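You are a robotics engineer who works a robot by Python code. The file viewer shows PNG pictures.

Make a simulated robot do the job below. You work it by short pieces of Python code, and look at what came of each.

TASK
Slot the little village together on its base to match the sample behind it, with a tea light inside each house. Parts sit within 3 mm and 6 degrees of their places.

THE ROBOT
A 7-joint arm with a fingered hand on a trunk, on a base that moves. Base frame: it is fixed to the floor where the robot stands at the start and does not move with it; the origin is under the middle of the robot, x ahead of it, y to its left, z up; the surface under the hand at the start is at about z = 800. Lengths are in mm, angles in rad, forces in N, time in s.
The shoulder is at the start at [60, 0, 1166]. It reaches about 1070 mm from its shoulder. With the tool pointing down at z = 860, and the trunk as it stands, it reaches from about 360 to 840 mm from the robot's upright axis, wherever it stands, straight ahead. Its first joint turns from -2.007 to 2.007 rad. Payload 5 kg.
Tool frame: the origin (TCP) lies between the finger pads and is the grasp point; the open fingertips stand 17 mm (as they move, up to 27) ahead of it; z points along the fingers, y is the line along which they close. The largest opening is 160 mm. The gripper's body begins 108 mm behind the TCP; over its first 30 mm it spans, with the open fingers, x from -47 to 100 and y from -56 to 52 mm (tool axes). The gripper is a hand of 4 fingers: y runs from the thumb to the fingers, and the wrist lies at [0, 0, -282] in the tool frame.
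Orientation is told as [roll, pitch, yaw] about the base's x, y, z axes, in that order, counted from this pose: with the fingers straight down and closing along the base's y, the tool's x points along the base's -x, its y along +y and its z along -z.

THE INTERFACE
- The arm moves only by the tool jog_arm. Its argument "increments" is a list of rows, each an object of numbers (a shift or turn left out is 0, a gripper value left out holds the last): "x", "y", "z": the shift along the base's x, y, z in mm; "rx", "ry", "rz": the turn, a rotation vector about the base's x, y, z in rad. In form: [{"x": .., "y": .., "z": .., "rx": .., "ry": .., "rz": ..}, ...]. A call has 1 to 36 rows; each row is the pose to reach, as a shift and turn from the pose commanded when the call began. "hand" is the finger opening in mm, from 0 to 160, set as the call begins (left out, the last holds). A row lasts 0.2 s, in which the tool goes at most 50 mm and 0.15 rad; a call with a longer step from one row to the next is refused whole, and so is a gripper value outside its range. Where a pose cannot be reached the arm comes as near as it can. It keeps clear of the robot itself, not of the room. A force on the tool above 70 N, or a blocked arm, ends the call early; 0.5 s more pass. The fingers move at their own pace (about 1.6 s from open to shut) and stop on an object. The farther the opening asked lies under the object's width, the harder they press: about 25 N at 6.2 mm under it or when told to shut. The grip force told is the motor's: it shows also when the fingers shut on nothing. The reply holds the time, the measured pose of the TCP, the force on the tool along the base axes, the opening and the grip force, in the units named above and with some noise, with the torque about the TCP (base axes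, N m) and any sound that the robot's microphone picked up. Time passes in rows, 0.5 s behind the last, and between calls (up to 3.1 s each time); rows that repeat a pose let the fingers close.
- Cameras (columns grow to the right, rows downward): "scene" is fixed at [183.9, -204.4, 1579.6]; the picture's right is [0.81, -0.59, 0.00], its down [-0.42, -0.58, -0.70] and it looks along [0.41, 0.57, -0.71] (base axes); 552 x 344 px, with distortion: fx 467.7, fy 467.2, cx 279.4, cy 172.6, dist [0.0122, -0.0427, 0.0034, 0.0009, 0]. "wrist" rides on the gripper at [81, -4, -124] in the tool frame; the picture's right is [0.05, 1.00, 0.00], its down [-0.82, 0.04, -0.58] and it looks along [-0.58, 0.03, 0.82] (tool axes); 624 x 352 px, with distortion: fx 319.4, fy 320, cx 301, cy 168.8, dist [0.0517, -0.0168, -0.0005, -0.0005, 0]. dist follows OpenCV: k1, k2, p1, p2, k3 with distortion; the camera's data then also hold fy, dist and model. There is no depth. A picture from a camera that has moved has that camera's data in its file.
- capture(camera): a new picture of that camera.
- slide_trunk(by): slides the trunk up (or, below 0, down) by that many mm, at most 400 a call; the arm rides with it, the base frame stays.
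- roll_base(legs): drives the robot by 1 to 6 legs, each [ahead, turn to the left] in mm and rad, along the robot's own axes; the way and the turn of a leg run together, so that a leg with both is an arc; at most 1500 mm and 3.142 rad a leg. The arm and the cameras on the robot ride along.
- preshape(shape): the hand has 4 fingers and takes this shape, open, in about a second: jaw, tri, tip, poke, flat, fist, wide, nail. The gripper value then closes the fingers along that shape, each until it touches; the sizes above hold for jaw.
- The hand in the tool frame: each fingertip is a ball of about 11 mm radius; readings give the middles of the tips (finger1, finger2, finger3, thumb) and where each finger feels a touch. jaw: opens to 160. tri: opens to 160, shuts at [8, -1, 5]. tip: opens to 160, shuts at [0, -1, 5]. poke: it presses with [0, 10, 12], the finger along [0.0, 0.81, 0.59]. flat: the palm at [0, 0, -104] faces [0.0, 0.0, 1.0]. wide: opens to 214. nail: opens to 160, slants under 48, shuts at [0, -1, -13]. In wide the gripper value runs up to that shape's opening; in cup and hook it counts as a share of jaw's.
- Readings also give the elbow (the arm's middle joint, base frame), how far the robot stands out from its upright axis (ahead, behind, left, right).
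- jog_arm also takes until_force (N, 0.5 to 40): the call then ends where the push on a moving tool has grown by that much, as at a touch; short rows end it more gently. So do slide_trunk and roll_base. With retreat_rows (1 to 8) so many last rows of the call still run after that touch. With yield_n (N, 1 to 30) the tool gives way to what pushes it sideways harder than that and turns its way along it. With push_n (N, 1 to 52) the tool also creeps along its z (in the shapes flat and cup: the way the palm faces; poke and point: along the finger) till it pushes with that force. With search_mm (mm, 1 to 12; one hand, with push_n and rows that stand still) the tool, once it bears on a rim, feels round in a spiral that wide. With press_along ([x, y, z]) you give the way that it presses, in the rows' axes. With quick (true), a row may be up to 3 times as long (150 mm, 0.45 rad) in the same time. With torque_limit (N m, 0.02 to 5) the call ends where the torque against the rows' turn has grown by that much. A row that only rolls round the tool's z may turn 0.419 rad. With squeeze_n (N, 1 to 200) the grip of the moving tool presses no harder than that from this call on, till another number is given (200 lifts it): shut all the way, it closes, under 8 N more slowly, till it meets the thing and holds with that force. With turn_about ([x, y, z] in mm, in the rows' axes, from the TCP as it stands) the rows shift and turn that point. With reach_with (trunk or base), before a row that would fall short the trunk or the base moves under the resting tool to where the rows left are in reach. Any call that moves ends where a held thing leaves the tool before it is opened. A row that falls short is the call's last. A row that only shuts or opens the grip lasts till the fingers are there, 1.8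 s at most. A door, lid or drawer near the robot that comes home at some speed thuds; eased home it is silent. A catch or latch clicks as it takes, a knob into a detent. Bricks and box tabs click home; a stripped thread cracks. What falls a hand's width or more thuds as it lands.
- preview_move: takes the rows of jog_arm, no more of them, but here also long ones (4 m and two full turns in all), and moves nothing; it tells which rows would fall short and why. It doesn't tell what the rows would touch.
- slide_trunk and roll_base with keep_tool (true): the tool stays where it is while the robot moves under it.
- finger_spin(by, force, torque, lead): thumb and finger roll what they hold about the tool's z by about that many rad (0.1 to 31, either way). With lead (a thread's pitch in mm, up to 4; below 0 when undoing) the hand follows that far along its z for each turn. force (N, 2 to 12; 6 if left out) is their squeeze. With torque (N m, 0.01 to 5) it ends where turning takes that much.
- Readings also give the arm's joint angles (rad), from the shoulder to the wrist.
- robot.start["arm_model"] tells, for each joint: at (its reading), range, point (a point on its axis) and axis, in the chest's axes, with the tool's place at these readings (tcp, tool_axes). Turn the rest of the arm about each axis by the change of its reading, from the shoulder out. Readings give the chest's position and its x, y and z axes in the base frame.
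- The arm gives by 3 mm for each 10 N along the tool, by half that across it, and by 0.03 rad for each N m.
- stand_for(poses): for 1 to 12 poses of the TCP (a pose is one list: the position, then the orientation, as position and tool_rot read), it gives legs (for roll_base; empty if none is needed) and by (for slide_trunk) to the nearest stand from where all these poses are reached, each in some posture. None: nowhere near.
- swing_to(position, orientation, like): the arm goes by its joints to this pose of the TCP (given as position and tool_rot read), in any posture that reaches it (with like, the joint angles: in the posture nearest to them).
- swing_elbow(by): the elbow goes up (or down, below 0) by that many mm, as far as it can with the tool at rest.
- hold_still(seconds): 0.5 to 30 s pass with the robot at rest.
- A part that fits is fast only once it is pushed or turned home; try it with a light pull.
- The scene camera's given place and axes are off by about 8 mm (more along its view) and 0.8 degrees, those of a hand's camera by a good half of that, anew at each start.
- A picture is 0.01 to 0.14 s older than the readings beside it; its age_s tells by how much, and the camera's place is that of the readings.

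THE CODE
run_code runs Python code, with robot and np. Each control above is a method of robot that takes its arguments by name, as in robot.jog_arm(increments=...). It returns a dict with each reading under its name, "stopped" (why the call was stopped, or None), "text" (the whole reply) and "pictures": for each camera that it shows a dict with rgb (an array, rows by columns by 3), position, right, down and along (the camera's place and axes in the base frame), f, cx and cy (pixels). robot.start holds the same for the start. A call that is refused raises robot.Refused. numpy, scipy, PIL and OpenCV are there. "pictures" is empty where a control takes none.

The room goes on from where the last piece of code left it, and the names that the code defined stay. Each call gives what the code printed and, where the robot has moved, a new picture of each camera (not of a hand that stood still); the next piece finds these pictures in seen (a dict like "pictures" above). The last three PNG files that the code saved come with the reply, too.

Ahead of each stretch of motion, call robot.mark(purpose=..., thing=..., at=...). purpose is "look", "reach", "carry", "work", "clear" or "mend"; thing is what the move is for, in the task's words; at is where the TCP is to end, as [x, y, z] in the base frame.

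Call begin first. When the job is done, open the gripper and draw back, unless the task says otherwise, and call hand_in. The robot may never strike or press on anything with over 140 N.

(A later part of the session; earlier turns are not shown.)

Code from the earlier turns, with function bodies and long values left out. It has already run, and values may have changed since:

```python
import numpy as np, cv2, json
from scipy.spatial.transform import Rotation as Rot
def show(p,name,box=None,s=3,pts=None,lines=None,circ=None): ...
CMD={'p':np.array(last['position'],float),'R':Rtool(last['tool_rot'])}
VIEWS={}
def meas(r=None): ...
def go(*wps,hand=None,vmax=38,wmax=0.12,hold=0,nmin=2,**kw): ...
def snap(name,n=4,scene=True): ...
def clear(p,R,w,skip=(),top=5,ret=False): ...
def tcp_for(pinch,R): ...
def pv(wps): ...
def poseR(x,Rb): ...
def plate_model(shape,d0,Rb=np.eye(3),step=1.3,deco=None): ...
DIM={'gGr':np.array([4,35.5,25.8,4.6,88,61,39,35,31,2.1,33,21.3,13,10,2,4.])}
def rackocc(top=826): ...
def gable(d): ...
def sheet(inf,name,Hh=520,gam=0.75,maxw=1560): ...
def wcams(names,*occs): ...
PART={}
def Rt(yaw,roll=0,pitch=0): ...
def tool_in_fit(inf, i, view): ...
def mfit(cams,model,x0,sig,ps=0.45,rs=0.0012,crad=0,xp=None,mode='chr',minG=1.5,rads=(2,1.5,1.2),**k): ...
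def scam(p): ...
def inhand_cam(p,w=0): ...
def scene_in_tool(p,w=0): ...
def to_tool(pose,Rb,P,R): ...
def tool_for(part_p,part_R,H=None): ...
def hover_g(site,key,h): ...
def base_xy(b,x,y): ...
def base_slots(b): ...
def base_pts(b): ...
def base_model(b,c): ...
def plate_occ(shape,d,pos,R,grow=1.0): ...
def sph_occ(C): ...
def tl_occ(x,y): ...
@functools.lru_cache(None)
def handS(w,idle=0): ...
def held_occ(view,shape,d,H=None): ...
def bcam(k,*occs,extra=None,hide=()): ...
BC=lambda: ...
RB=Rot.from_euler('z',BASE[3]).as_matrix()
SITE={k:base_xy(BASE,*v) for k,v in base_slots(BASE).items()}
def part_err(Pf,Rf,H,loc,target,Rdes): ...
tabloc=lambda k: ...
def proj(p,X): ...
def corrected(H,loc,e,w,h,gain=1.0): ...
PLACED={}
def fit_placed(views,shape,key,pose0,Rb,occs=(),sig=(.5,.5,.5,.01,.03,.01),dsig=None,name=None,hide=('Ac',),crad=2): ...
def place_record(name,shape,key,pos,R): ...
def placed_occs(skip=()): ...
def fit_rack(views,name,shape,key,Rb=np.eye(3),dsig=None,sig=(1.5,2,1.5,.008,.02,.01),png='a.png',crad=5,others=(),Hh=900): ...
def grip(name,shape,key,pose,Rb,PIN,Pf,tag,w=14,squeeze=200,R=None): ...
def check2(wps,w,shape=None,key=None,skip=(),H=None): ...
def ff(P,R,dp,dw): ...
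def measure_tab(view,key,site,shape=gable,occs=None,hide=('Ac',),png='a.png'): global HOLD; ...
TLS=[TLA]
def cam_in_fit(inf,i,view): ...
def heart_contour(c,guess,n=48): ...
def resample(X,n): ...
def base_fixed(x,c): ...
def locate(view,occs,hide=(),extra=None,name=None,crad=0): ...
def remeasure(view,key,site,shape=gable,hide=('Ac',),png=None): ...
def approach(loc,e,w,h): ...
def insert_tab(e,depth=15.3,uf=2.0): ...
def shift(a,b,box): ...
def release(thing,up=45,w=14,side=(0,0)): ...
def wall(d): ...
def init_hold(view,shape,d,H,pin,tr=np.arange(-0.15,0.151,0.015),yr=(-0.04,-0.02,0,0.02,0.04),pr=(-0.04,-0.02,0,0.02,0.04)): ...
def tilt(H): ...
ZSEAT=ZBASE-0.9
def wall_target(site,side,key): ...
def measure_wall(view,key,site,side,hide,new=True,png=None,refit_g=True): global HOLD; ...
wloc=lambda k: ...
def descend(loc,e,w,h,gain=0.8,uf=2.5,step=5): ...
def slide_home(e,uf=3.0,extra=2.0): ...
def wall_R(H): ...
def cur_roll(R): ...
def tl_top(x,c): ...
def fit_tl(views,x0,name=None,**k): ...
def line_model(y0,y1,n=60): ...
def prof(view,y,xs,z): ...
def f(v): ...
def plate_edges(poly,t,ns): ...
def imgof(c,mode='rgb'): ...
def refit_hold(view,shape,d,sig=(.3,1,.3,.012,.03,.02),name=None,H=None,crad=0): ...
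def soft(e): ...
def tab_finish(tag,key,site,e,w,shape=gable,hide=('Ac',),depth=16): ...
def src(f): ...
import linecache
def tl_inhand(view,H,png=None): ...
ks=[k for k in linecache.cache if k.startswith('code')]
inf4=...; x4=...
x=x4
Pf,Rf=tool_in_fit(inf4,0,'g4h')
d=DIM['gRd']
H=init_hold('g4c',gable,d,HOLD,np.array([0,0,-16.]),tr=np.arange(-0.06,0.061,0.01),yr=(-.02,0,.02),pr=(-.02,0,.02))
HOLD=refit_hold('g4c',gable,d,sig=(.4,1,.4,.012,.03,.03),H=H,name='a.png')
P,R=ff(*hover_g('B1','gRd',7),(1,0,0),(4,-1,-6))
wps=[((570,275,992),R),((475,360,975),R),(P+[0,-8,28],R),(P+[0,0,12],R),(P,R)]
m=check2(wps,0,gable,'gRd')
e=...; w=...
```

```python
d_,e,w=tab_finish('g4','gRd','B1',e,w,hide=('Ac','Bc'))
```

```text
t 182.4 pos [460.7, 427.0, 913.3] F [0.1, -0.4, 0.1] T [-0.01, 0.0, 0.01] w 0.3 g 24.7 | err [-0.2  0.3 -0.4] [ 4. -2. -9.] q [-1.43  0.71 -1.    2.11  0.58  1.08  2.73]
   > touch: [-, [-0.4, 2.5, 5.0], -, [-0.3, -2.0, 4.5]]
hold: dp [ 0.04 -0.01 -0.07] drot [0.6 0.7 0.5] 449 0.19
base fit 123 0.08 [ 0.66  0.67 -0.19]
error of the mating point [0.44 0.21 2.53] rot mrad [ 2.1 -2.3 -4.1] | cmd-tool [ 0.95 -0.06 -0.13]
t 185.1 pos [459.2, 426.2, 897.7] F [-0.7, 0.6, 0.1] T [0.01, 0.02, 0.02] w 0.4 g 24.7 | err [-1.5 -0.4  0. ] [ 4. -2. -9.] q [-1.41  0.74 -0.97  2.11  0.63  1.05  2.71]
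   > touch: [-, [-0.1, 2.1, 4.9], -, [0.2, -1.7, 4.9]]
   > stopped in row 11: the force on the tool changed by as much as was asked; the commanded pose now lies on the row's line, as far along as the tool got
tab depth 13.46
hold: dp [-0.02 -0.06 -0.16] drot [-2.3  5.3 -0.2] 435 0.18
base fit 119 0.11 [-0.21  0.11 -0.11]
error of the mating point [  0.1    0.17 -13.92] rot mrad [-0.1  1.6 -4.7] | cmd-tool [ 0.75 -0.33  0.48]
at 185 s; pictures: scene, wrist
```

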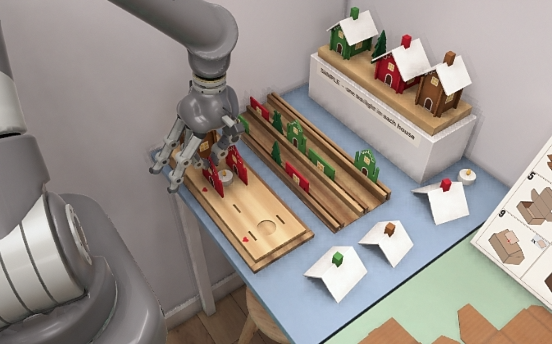

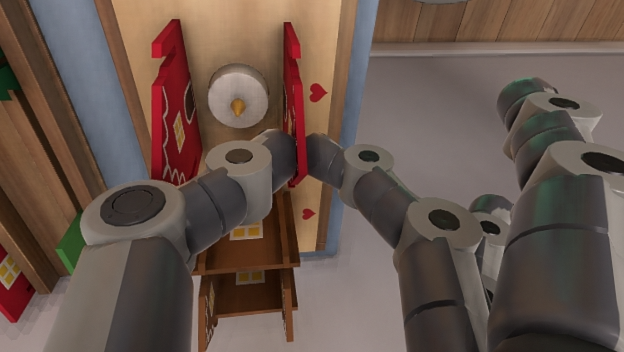

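```python
r=release('red gable wall',45,12)
snap('g4g',6,True)
x,sd=fit_placed(['g4g'],gable,'gRd',SITE['B1']+[0,0,DIM['gRd'][4]],RB,TLS+placed_occs(),sig=(.5,.3,2,.005,.03,.01),name='a.png',hide=('Ac','Bc'))
place_record('B1',gable,'gRd',x[:3],poseR(x,RB))
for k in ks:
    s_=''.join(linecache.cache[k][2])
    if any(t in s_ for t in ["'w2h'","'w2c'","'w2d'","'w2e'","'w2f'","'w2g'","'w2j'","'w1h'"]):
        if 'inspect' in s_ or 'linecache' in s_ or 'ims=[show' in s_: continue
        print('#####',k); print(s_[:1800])
```

```text
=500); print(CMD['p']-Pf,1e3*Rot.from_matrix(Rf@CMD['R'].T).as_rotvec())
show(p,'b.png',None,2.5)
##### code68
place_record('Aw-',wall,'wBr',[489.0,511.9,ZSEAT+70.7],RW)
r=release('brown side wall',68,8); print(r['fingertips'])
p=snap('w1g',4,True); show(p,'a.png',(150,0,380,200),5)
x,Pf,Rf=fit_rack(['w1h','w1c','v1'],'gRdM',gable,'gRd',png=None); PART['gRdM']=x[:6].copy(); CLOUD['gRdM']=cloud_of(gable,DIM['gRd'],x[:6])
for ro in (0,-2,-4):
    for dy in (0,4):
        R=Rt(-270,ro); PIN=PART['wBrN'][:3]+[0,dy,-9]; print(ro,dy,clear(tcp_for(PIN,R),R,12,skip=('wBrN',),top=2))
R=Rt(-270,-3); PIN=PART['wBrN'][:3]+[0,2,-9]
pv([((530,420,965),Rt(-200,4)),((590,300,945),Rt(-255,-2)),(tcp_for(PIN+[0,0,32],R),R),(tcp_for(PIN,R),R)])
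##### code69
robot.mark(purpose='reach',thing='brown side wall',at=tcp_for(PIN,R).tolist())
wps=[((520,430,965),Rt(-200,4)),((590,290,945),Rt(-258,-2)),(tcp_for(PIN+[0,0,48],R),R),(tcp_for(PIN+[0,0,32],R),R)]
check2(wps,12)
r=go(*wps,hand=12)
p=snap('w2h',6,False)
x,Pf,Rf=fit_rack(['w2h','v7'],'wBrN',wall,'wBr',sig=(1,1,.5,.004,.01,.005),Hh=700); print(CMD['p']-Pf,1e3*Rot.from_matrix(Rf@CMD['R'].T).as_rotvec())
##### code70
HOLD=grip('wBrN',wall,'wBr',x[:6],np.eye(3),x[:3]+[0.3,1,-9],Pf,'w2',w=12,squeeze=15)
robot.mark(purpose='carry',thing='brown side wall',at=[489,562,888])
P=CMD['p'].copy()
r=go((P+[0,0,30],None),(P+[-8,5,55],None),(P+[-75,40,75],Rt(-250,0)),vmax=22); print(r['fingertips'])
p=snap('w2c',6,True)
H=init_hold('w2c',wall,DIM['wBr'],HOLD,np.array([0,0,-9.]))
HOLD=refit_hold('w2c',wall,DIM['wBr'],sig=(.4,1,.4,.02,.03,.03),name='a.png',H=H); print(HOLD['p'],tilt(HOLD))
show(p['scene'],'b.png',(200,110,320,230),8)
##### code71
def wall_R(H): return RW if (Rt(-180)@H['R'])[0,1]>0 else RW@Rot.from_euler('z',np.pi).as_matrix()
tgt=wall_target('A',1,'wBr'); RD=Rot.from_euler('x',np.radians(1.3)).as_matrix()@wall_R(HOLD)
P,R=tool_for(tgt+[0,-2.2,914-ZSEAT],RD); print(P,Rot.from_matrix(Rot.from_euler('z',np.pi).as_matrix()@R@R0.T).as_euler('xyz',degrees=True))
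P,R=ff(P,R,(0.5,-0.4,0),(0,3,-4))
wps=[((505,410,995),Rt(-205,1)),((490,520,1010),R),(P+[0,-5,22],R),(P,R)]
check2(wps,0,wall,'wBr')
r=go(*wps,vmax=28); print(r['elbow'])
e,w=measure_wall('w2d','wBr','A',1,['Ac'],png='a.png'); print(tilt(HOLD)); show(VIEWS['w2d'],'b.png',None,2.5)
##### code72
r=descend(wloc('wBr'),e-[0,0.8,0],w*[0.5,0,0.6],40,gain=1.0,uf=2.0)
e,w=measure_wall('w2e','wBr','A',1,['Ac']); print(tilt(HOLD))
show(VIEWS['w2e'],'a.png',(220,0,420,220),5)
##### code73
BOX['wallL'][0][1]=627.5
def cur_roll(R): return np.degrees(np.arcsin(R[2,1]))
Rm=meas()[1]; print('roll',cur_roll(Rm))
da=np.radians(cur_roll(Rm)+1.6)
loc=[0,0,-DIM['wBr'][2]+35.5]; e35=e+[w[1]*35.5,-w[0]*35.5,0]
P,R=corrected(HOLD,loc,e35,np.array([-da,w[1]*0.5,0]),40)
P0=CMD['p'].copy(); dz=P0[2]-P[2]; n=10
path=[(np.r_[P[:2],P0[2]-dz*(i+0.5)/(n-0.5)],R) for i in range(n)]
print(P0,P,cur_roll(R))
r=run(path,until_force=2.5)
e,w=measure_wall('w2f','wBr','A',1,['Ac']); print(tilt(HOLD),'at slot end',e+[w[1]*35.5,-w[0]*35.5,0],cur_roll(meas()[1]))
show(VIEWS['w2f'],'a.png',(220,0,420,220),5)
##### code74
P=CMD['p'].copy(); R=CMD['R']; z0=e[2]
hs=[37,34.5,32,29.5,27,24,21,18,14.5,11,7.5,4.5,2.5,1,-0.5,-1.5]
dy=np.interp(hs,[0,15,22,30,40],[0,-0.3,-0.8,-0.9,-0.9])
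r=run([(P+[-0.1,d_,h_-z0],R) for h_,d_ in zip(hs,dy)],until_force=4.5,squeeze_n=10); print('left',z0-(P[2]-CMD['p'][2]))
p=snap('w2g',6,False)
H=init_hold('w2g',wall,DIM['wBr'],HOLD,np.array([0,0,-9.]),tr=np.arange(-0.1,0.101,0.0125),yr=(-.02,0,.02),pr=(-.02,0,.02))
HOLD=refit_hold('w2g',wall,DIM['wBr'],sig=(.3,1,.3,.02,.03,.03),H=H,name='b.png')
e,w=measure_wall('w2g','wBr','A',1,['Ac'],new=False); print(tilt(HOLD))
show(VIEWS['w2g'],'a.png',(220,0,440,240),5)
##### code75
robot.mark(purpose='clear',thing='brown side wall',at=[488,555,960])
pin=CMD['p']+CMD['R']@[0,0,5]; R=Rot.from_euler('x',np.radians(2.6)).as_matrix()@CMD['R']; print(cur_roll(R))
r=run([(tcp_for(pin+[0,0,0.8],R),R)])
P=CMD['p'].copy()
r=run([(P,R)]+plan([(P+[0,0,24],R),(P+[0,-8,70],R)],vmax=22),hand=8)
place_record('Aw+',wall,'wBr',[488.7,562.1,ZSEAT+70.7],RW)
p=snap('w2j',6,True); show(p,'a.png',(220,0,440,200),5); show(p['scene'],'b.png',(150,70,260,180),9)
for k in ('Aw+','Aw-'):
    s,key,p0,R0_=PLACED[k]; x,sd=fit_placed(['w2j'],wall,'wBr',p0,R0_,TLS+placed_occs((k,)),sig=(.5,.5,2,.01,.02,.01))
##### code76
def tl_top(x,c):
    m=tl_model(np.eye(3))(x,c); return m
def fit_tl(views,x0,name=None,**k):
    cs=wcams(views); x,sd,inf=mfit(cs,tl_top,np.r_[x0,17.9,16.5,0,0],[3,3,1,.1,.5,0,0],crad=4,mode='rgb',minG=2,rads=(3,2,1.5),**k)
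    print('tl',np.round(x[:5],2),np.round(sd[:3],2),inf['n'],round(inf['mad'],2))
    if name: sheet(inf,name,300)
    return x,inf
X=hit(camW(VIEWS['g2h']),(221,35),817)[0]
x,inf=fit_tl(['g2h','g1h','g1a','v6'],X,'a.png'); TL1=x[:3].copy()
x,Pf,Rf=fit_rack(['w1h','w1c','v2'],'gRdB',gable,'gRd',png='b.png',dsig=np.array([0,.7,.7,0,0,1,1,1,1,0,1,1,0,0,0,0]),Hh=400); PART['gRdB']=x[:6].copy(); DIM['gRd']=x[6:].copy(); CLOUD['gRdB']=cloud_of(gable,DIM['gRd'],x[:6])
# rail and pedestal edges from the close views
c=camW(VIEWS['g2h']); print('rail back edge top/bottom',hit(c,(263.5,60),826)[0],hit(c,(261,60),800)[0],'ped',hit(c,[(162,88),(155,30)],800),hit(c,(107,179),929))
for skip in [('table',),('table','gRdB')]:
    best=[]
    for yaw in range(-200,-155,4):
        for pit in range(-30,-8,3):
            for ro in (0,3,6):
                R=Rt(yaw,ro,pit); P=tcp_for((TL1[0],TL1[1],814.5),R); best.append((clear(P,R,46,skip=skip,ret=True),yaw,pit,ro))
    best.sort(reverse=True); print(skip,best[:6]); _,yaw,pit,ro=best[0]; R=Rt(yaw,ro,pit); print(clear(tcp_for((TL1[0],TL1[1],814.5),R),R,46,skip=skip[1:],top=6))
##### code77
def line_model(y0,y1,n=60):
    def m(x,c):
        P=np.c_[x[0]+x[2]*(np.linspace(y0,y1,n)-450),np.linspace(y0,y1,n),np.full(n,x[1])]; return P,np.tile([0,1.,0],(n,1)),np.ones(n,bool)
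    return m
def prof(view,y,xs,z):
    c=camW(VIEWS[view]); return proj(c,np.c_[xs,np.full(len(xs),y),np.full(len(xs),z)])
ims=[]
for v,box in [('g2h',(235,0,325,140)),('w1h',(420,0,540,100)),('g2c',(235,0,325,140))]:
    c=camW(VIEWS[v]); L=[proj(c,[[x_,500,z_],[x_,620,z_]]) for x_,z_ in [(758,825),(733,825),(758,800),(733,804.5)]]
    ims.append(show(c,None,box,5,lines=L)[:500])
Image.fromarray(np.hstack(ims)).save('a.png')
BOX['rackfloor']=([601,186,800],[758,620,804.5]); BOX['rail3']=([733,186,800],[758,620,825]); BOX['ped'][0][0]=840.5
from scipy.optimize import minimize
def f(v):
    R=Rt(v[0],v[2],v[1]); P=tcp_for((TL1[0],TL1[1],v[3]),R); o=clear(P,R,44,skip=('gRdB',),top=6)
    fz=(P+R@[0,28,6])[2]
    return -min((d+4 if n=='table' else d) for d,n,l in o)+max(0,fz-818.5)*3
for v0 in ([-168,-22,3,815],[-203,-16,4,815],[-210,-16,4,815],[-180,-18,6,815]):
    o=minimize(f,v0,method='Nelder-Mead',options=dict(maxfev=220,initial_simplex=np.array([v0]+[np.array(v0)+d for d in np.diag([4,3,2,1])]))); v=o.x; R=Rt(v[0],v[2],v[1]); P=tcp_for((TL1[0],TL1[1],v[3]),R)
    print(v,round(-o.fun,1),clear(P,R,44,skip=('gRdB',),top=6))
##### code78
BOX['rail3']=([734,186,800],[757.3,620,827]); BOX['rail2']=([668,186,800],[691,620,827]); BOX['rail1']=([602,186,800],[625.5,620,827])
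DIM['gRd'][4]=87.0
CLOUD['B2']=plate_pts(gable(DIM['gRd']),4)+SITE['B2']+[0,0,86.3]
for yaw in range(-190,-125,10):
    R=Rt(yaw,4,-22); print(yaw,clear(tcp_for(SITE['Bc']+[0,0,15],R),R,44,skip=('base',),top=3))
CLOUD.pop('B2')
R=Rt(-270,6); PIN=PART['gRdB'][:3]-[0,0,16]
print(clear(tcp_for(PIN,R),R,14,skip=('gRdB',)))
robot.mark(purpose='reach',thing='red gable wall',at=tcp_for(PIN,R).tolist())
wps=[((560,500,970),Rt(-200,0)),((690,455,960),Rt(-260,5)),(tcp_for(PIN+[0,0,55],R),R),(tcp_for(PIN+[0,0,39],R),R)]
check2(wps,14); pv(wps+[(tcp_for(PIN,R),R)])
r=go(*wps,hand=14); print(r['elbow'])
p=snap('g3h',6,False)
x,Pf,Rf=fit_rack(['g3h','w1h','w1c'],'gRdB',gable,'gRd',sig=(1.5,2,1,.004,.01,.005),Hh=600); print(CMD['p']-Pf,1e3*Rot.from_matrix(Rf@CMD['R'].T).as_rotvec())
at 188 s; pictures: scene, wrist, a.png
```

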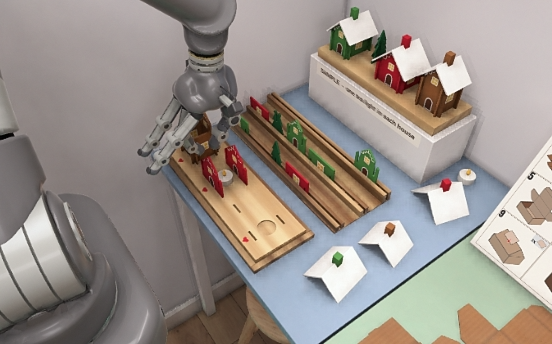

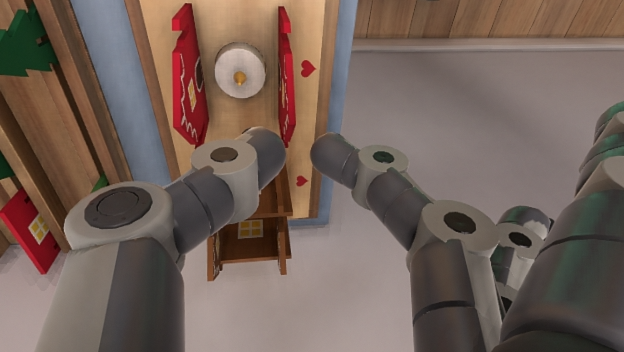

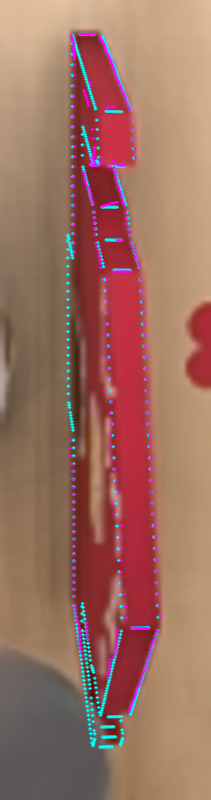

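```python
print(PLACED['B1'][2],PLACED['B2'][2])
for side in (1,-1):
    tgt=wall_target('B',side,'wRd'); print(side,tgt)
    for ro in (0,3,6,9):
        R=Rt(-180,ro); P=tcp_for(tgt-[0,0,9],R); print('  ',ro,clear(P,R,0,top=3),clear(P,R,9,top=2))
for n in ('wRdN','wRdF'):
    for ro in (0,3,6):
        for dy in (0,-4):
            R=Rt(-270,ro); P=tcp_for(PART[n][:3]+[0,dy,-9],R); print(n,ro,dy,clear(P,R,12,skip=(n,),top=4))
```

```text
[459.6  426.79 909.57] [519.46 426.67 908.32]
1 [489.04 460.36 865.29]
   0 [(-2.3, 'Aw-', 'thumb'), (5.6, 'B1', 'idleS'), (5.6, 'B2', 'idleS')] [(-4.5, 'Aw-', 'thumb'), (5.6, 'B1', 'idleS')]
   3 [(-5.5, 'Aw-', 'thumb'), (6.1, 'B1', 'idleS'), (6.1, 'B2', 'idleS')] [(-7.6, 'Aw-', 'thumb'), (6.1, 'B1', 'idleS')]
   6 [(-8.7, 'Aw-', 'thumb'), (6.6, 'A1', 'thumb'), (6.6, 'A2', 'thumb')] [(-10.7, 'Aw-', 'thumb'), (6.6, 'A2', 'thumb')]
   9 [(-11.9, 'Aw-', 'thumb'), (6.6, 'A1', 'thumb'), (6.6, 'A2', 'thumb')] [(-13.6, 'Aw-', 'thumb'), (6.6, 'A2', 'thumb')]
-1 [489.46 393.46 865.29]
   0 [(5.8, 'tlB', 'tipT'), (12.9, 'B1', 'thumb'), (12.9, 'B2', 'thumb')] [(5.1, 'tlB', 'tipT'), (13.0, 'B2', 'thumb')]
   3 [(5.0, 'tlB', 'tipT'), (12.9, 'B1', 'thumb'), (12.9, 'B2', 'thumb')] [(4.7, 'tlB', 'tipT'), (13.0, 'B2', 'thumb')]
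   6 [(4.2, 'tlB', 'tipT'), (12.8, 'B2', 'thumb'), (12.9, 'B1', 'thumb')] [(3.8, 'tlB', 'tipT'), (13.0, 'B2', 'thumb')]
   9 [(3.4, 'tlB', 'tipT'), (12.8, 'B2', 'thumb'), (13.0, 'B1', 'thumb')] [(3.0, 'tlB', 'tipT'), (12.9, 'B2', 'thumb')]
wRdN 0 0 [(3.0, 'rail1', 'tipF'), (8.4, 'base', 'idleS'), (11.7, 'B2', 'idleS'), (18.2, 'frame', 'idleS')]
wRdN 0 -4 [(3.0, 'rail1', 'tipF'), (8.4, 'base', 'idleS'), (15.7, 'B2', 'idleS'), (18.2, 'frame', 'idleS')]
wRdN 3 0 [(3.4, 'rail1', 'tipT'), (11.8, 'B2', 'idleS'), (13.4, 'base', 'idleS'), (16.8, 'wGrM', 'thumb')]
wRdN 3 -4 [(3.4, 'rail1', 'tipT'), (13.4, 'base', 'idleS'), (15.8, 'B2', 'idleS'), (16.9, 'wGrM', 'thumb')]
wRdN 6 0 [(2.5, 'rail1', 'tipT'), (11.9, 'B2', 'idleS'), (13.9, 'wGrM', 'thumb'), (18.3, 'base', 'idleS')]
wRdN 6 -4 [(2.5, 'rail1', 'tipT'), (13.9, 'wGrM', 'thumb'), (15.8, 'B2', 'idleS'), (18.3, 'base', 'idleS')]
wRdF 0 0 [(3.2, 'rail2', 'tipF'), (5.5, 'wallL', 'body'), (11.7, 'rail1', 'idleS'), (14.0, 'wGrF', 'idleS')]
wRdF 0 -4 [(3.2, 'rail2', 'tipF'), (9.5, 'wallL', 'body'), (11.7, 'rail1', 'idleS'), (14.0, 'wGrF', 'idleS')]
wRdF 3 0 [(3.3, 'rail2', 'tipT'), (5.5, 'wallL', 'body'), (14.2, 'wGrF', 'idleS'), (15.0, 'rail1', 'idleS')]
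wRdF 3 -4 [(3.3, 'rail2', 'tipT'), (9.5, 'wallL', 'body'), (14.2, 'wGrF', 'idleS'), (15.0, 'rail1', 'idleS')]
wRdF 6 0 [(2.4, 'rail2', 'tipT'), (5.5, 'wallL', 'body'), (14.5, 'wGrF', 'idleS'), (18.6, 'rail1', 'idleS')]
wRdF 6 -4 [(2.4, 'rail2', 'tipT'), (9.5, 'wallL', 'body'), (14.5, 'wGrF', 'idleS'), (18.6, 'rail1', 'idleS')]
at 188 s; pictures: none, as the robot has not moved
```

```python
tgt=wall_target('B',1,'wRd')
for ro in (-3,0,2,4):
    R=Rt(-180,ro); print(ro,[(h,clear(tcp_for(tgt+[0,0,h-7],R),R,0,ret=True),clear(tcp_for(tgt+[0,0,h-7],R),R,7,ret=True)) for h in (0,4,8,12,16,20)])
S_,L_=handS(0); print(np.round(S_[(L_=='thumb')][::3],1))
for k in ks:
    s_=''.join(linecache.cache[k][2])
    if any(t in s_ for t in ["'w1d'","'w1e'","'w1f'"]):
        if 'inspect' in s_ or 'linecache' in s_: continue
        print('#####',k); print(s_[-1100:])
```

```text
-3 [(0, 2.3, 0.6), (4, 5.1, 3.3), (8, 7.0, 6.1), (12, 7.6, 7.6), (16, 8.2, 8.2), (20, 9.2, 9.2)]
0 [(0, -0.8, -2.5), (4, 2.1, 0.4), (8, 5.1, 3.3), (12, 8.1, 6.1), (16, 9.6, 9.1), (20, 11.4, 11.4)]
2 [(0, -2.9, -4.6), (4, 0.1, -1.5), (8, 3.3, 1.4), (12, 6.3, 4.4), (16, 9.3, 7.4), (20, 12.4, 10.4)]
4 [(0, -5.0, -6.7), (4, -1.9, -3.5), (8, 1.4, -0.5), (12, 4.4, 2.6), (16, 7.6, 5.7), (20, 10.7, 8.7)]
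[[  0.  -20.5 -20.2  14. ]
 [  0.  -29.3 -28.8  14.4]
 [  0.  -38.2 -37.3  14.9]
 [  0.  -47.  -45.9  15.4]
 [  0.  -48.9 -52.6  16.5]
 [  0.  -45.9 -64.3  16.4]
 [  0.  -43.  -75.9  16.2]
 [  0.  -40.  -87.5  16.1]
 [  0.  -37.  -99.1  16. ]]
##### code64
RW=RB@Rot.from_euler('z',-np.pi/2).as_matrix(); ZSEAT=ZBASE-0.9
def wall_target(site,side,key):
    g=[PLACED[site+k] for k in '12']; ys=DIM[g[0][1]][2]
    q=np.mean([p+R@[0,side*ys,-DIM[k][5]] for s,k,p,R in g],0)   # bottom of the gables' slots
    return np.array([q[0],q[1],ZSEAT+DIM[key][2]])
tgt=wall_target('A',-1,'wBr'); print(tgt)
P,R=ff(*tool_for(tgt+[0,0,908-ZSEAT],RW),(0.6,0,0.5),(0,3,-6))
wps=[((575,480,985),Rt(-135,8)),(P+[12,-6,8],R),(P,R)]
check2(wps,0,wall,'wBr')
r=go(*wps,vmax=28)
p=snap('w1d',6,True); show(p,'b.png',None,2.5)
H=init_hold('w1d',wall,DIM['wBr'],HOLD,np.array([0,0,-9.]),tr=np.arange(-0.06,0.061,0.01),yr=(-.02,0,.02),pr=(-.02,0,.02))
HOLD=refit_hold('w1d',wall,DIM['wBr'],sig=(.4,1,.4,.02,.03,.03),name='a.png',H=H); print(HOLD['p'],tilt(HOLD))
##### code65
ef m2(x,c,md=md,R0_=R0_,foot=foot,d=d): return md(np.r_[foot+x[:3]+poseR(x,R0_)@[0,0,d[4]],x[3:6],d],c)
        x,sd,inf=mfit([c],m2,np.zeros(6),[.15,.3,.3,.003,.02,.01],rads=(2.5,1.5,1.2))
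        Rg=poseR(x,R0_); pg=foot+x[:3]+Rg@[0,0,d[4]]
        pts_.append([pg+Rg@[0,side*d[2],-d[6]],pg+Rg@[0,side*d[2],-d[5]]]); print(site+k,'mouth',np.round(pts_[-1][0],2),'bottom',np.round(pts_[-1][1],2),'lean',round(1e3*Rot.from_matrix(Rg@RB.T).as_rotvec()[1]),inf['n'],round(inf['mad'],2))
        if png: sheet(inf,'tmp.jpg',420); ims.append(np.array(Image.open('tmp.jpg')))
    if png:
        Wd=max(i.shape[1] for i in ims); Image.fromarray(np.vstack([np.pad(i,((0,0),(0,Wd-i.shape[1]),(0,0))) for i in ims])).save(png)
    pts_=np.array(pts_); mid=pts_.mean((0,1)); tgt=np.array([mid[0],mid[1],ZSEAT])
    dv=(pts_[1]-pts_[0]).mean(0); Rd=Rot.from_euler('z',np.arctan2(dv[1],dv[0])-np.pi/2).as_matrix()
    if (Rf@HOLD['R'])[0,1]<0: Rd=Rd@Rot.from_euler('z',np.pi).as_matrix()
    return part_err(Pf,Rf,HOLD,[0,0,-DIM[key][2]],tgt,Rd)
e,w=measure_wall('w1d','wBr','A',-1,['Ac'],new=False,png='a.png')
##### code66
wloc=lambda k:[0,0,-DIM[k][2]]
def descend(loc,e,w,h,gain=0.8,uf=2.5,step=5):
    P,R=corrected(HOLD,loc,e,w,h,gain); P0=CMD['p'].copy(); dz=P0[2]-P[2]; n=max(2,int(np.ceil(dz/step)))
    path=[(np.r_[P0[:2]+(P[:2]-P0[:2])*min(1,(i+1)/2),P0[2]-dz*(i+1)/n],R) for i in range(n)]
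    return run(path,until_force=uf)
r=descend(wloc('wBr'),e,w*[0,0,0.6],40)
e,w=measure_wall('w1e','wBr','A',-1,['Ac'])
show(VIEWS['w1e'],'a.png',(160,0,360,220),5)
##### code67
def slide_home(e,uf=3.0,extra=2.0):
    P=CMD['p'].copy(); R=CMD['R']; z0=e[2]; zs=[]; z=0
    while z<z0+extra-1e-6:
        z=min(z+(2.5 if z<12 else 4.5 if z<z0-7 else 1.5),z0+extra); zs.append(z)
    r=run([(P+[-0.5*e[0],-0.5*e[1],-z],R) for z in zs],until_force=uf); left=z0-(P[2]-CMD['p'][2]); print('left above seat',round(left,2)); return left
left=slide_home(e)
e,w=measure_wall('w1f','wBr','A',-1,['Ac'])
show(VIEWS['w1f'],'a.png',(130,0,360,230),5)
at 188 s; pictures: none, as the robot has not moved
```

```python
R=Rt(-270,-2); PIN=PART['wRdF'][:3]+[0,-4,-7.5]
wps=[((545,440,965),Rt(-270,3)),((660,520,935),R),(tcp_for(PIN+[0,-2,48],R),R),(tcp_for(PIN+[0,0,32],R),R)]
m=check2(wps,12); pv(wps+[(tcp_for(PIN,R),R)])
if m>5:
    robot.mark(purpose='reach',thing='red side wall',at=tcp_for(PIN,R).tolist())
    r=go(*wps,hand=12)
    p=snap('w3h',6,True)
    x,Pf,Rf=fit_rack(['w3h','t2h','g3h'],'wRdF',wall,'wRdF',sig=(1,2,.7,.004,.01,.005),Hh=500); print(CMD['p']-Pf,1e3*Rot.from_matrix(Rf@CMD['R'].T).as_rotvec())
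```

```text
clear: [('wallL', (9.5, 'body', [679, 568, 880])), ('wRdF', (16.1, 'tipF', [679, 568, 880])), ('A2', (17.1, 'idleC', [643, 499, 945])), ('B1', (21.3, 'tipF', [464, 427, 944])), ('wGrF', (22.1, 'idleS', [679, 568, 880]))]
every row is in reach
fingertips at the last pose, as now bent (base frame): [[554.0, 539.0, 858.0], [663.0, 568.0, 840.0], [563.0, 599.0, 850.0], [697.0, 568.0, 844.0]]
t 190.5 pos [677.5, 568.0, 878.0] F [-0.1, 0.2, 1.2] T [-0.01, 0.02, 0.01] w 9.8 g 0.2 | err [-1.6  0.  -1.7] [ 3.  3. -8.] q [-1.13  1.19 -0.97  1.25  0.59  1.35  2.9 ]
wRdF [678.92 570.53 851.03] rot [  3. -10.   1.] sd [0.32 0.33 0.38] 345 0.17 nuis [[0.0, -0.1, 0.3], [-0.1, -0.0, 0.0], [0.1, 0.1, 0.1]]
[ 2.02 -0.09  1.03] [ 1.92  3.69 -7.41]
at 191 s; pictures: scene, wrist, a.png
```

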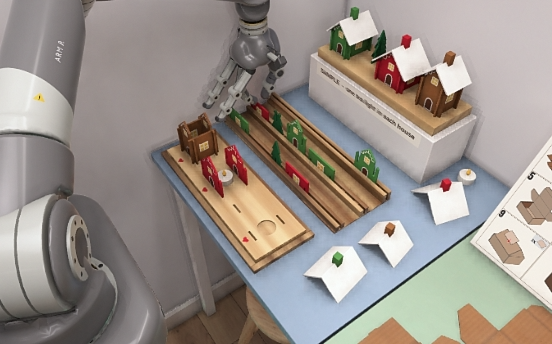

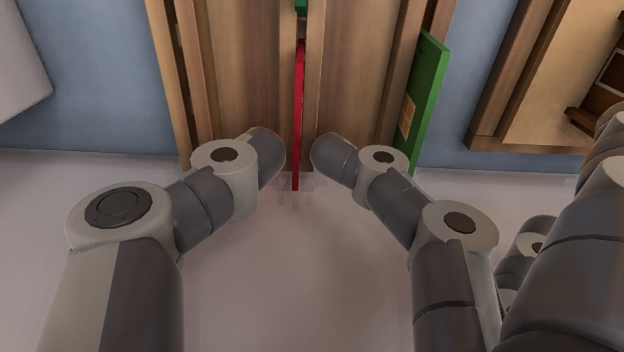

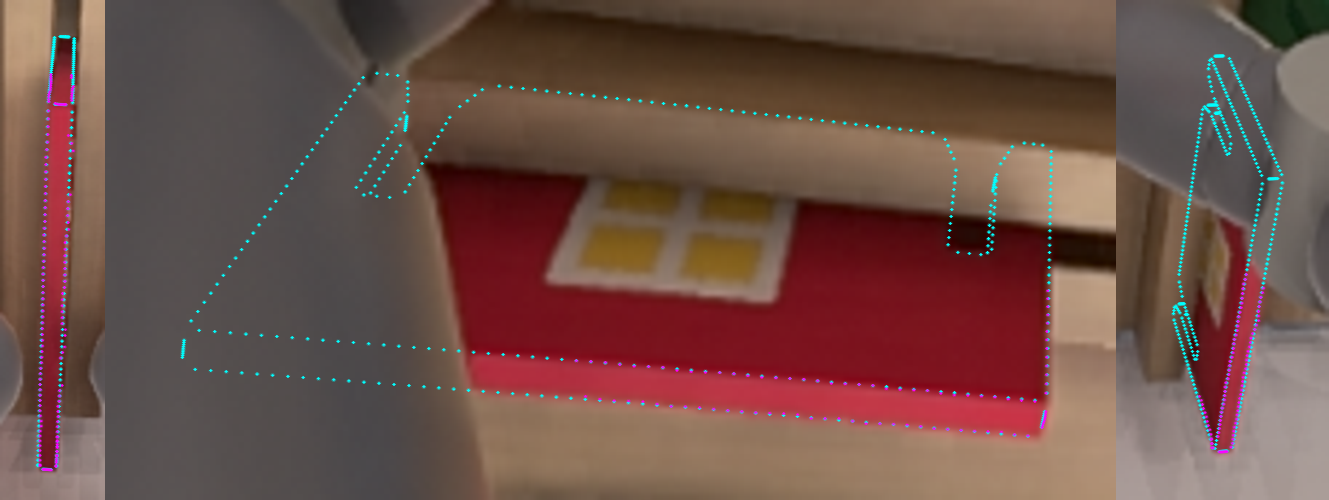

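```python
HOLD=grip('wRdF',wall,'wRdF',x[:6],np.eye(3),x[:3]+[0.2,-2,-7.5],Pf,'w3',w=12,squeeze=15)
robot.mark(purpose='carry',thing='red side wall',at=[489,460,868])
P=CMD['p'].copy()
wps=[(P+[0,0,28],None),(P+[-3,-8,62],None),(P+[-30,-60,108],Rt(-255,-1))]
check2(wps,0,wall,'wRdF',skip=('rail2',))
r=go(*wps,vmax=22); print(r['fingertips'])
p=snap('w3c',6,True); DIM['wRd']=np.array([4,38.8,45.5,30.05,4.7,23,2,6]); d=DIM['wRd']
H=init_hold('w3c',wall,d,HOLD,np.array([0,0,-7.5]))
HOLD=refit_hold('w3c',wall,d,sig=(.4,1,.4,.02,.03,.03),name='a.png',H=H); print(HOLD['p'],tilt(HOLD))
cs=[inhand_cam(p),scene_in_tool(p)]
x,sd,inf=mfit(cs,plate_model(wall,d,HOLD['R']),np.r_[HOLD['p'],0,0,0,d],np.r_[.3,.3,.3,.01,.01,.01,0,.3,1.5,0,0,1,0,0],crad=2,mode='log')
print(np.round(x,2),np.round(sd,2)); sheet(inf,'b.png',700)
```

```text
pinch point in tool [0.72 0.78 3.55] 151 0.31
t 192.9 pos [679.3, 568.4, 847.6] F [-0.7, 1.0, 0.0] T [-0.03, 0.01, 0.0] w 0.0 g 15.2 | err [-1.7 -0.  -1.2] [ 2.  6. -7.] q [-1.12  1.24 -0.94  1.23  0.63  1.31  2.91]
   > mean force: [-0.11, 0.07, -0.02]
   > touch: [-, [0.0, 2.3, 7.7], -, [0.1, -2.1, 3.5]]
[[29.8, 111.6, -4.8], [-0.2, 10.1, 6.6], [-29.5, 109.8, -3.4], [-0.9, -11.6, 4.3]]
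clear: [('part:rail2', (-11.0, [681, 568, 852])), ('part:rackfloor', (7.6, [681, 568, 852])), ('wallL', (9.1, 'body', [681, 568, 852])), ('part:tree1', (12.1, [681, 568, 859])), ('part:table', (12.1, [681, 568, 852]))]
t 195.2 pos [650.8, 508.4, 956.0] F [0.4, -1.2, -1.2] T [0.01, 0.02, 0.03] w 0.0 g 15.0 | err [-0.2 -0.  -0.8] [ 8.  2. -7.] q [-1.16  0.95 -0.96  1.48  0.45  1.34  2.56]
   > touch: [-, [0.9, 1.9, 6.0], -, [-0.2, -1.7, 3.8]]
[[29.9, 95.2, 4.1], [-0.2, 10.1, 6.6], [-29.9, 103.4, 2.5], [-0.1, -11.0, 4.0]]
init 0.649 [-2.5  1. ] [-0.06  0.    0.  ]
hold: dp [-0.58  0.46  0.37] drot [ -4.2 -13.2  -4.6] 304 0.29
[-2.28  0.63 -3.85] [ 3.21 -0.1  -0.21]
[-2.32  0.61 -3.7   0.    0.   -0.    4.   38.74 45.3  30.05  4.7  22.32  2.    6.  ] [0.17 0.04 0.23 0.   0.   0.   0.   0.12 0.56 0.   0.   0.86 0.   0.  ]
at 195 s; pictures: scene, wrist, a.png, b.png
```

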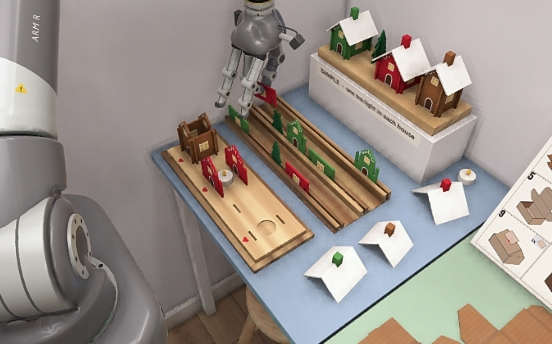

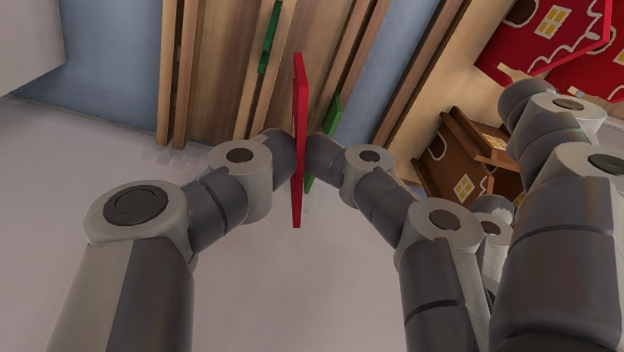

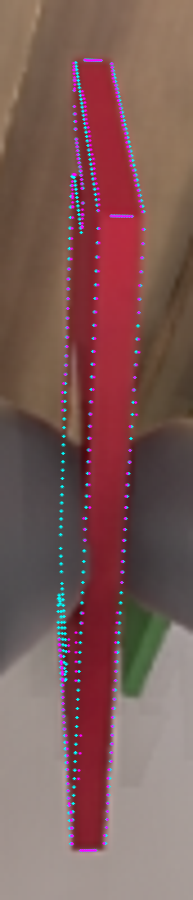

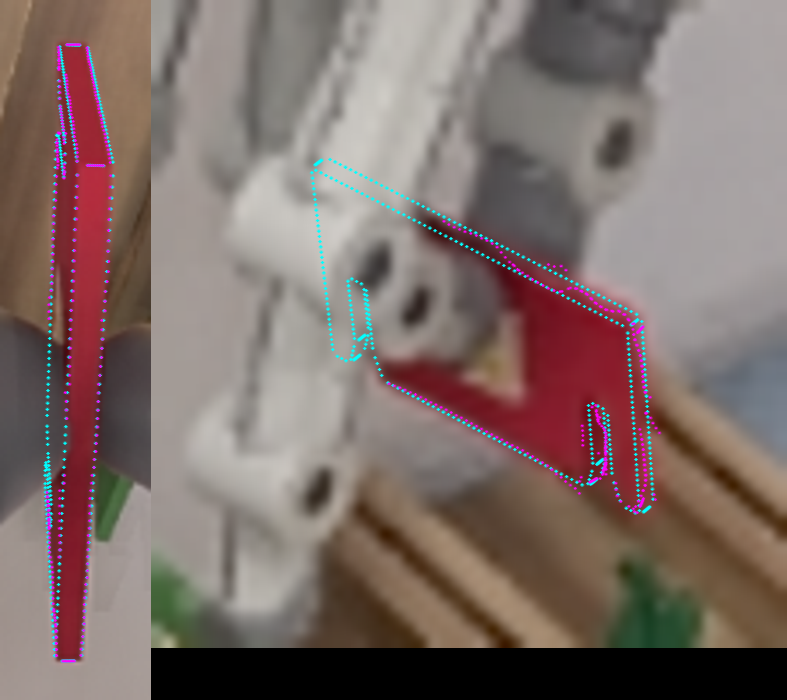

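```python
DIM['wRd']=np.array([4,38.75,45.3,30.05,4.7,22.6,2,6])
tgt=wall_target('B',1,'wRd'); RD=Rot.from_euler('x',np.radians(-0.7)).as_matrix()@wall_R(HOLD)
P,R=tool_for(tgt+[0,0.8,884-ZSEAT],RD); print(P,cur_roll(R))
P,R=ff(P,R,(0.6,-0.4,0.5),(0,3,-6))
wps=[((575,465,982),Rt(-215,1)),((500,456,972),Rt(-184,2)),(P+[1,-1,18],R),(P,R)]
m=check2(wps,0,wall,'wRd'); pv(wps)
if m>2.5:
    r=go(*wps,vmax=28)
    e,w=measure_wall('w3d','wRd','B',1,['Ac','Bc'],png='a.png'); print(tilt(HOLD)); show(VIEWS['w3d'],'b.png',None,2.5)
```

```text
[491.31 461.52 925.41] 3.9120534125427
clear: [('part:B1', (4.5, [492, 461, 926])), ('part:B2', (5.9, [492, 461, 926])), ('B2', (25.4, 'tipF', [492, 461, 926])), ('B1', (28.4, 'tipF', [492, 461, 926])), ('A2', (33.4, 'tipT', [492, 461, 926]))]
every row is in reach
fingertips at the last pose, as now bent (base frame): [[521.0, 366.0, 928.0], [491.0, 451.0, 920.0], [461.0, 358.0, 931.0], [491.0, 472.0, 921.0]]
t 198.7 pos [490.8, 460.6, 926.0] F [0.7, 0.3, 0.0] T [0.0, -0.02, 0.01] w 0.0 g 14.8 | err [-1.1 -0.5  0.1] [-2.  6. -7.] q [-1.29  0.6  -0.72  2.    0.24  0.9   1.63]
   > touch: [-, [-0.8, 1.4, 5.7], -, [-0.3, -2.5, 4.3]]
hold: dp [ 0.04  0.04 -0.48] drot [-13.8  -4.2   1.6] 274 0.29
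base fit 122 0.09 [-0.84 -0.79 -0.6 ]
B1 mouth [459.08 459.95 863.23] bottom [459.01 460.06 843.63] lean 4 171 0.19
B2 mouth [518.85 459.1  861.57] bottom [518.87 459.17 841.97] lean -1 437 0.34
error of the mating point [ 0.77  1.34 63.75] rot mrad [ -9.3 -12.2  16.3] | cmd-tool [ 0.51 -0.56 -0.05]
[ 3.45 -0.89 -0.3 ]
at 199 s; pictures: scene, wrist, a.png, b.png
```

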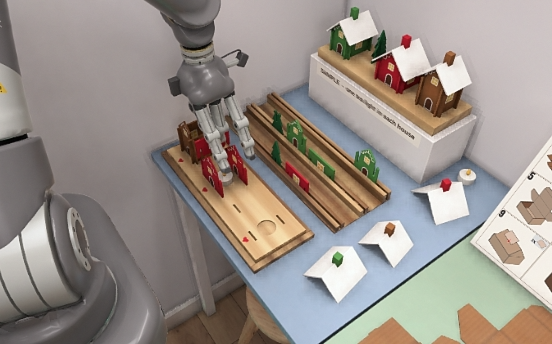

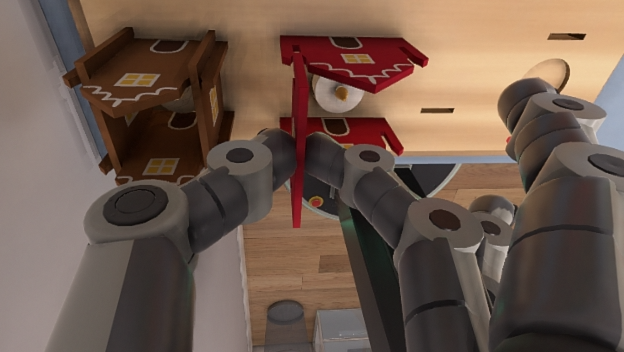

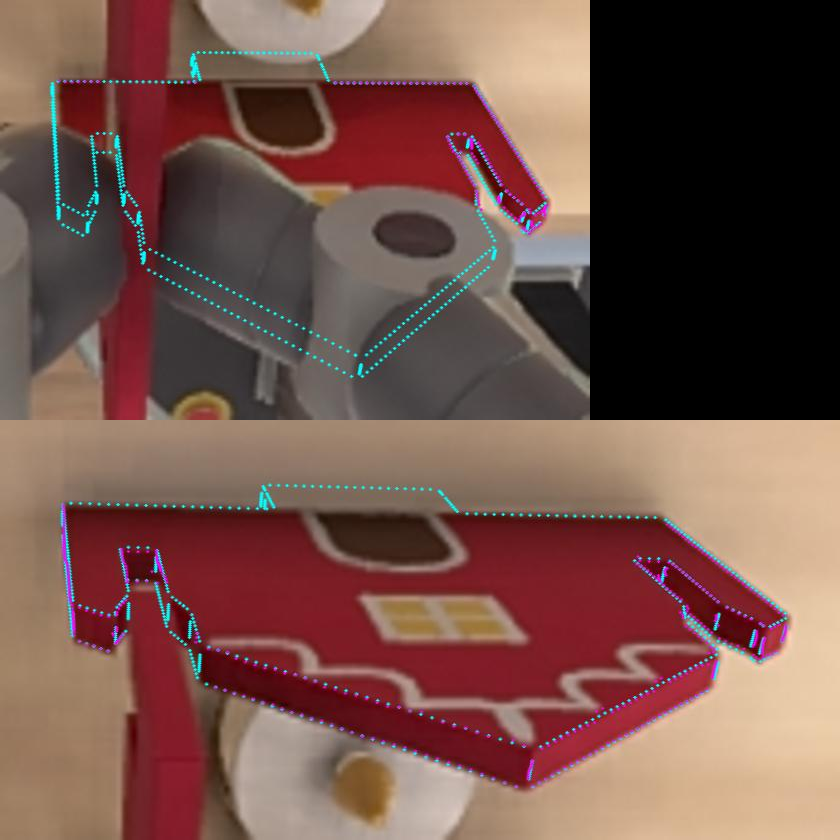

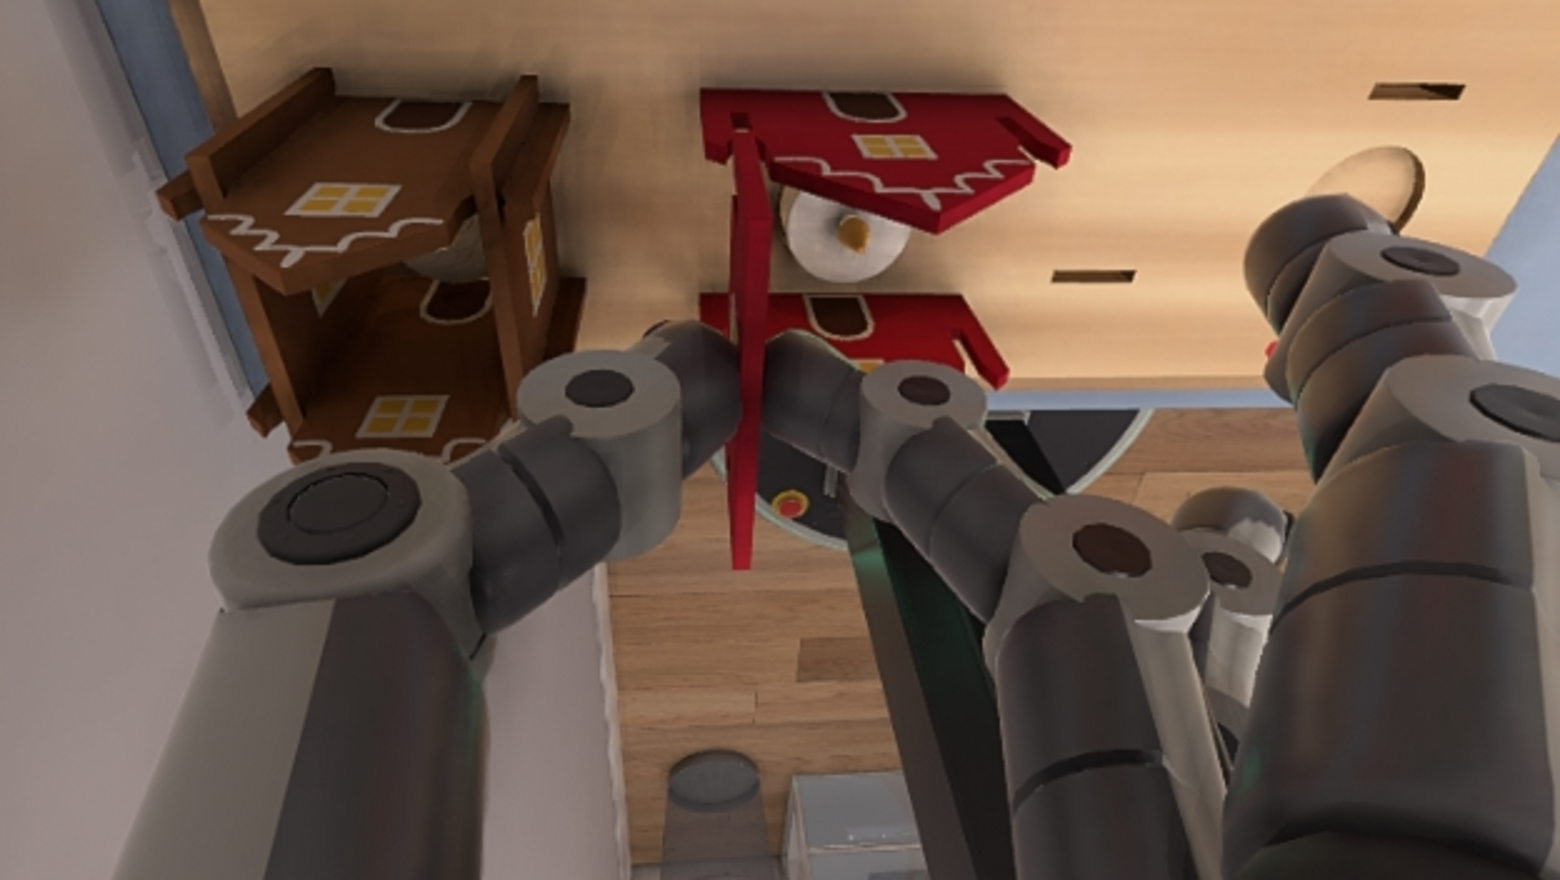

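```python
r=descend(wloc('wRd'),e+[0,0.2,0],w*[1.5,0.6,0.25],30,gain=0.9,uf=2.5)
e,w=measure_wall('w3e','wRd','B',1,['Ac','Bc'],png='b.png'); print(tilt(HOLD),cur_roll(meas()[1]))
show(VIEWS['w3e'],'a.png',(220,0,440,220),5)
```

```text
t 200.4 pos [491.2, 459.6, 891.1] F [-0.2, 0.3, -1.0] T [0.02, 0.02, -0.03] w 0.0 g 14.9 | err [-0.3  0.4 -1.1] [ 1.  8. -5.] q [-1.23  0.65 -0.66  2.01  0.34  0.83  1.59]
   > touch: [-, [-0.4, 1.4, 5.5], -, [0.3, -2.3, 4.1]]
hold: dp [-0.05  0.02 -0.02] drot [ 1.2 -1.8 -1. ] 291 0.18
base fit 89 0.1 [-0.58 -0.44 -0.57]
B1 mouth [458.84 459.87 863.13] bottom [458.95 459.99 843.54] lean -5 158 0.23
B2 mouth [518.68 459.32 861.84] bottom [518.76 459.41 842.24] lean -4 379 0.27
error of the mating point [ 0.02  0.19 29.18] rot mrad [ 8.9 -1.7  9.6] | cmd-tool [ 0.54 -0.72  0.79]
[ 3.56 -0.82 -0.24] 3.0363784458599894
at 201 s; pictures: scene, wrist, b.png, a.png
```

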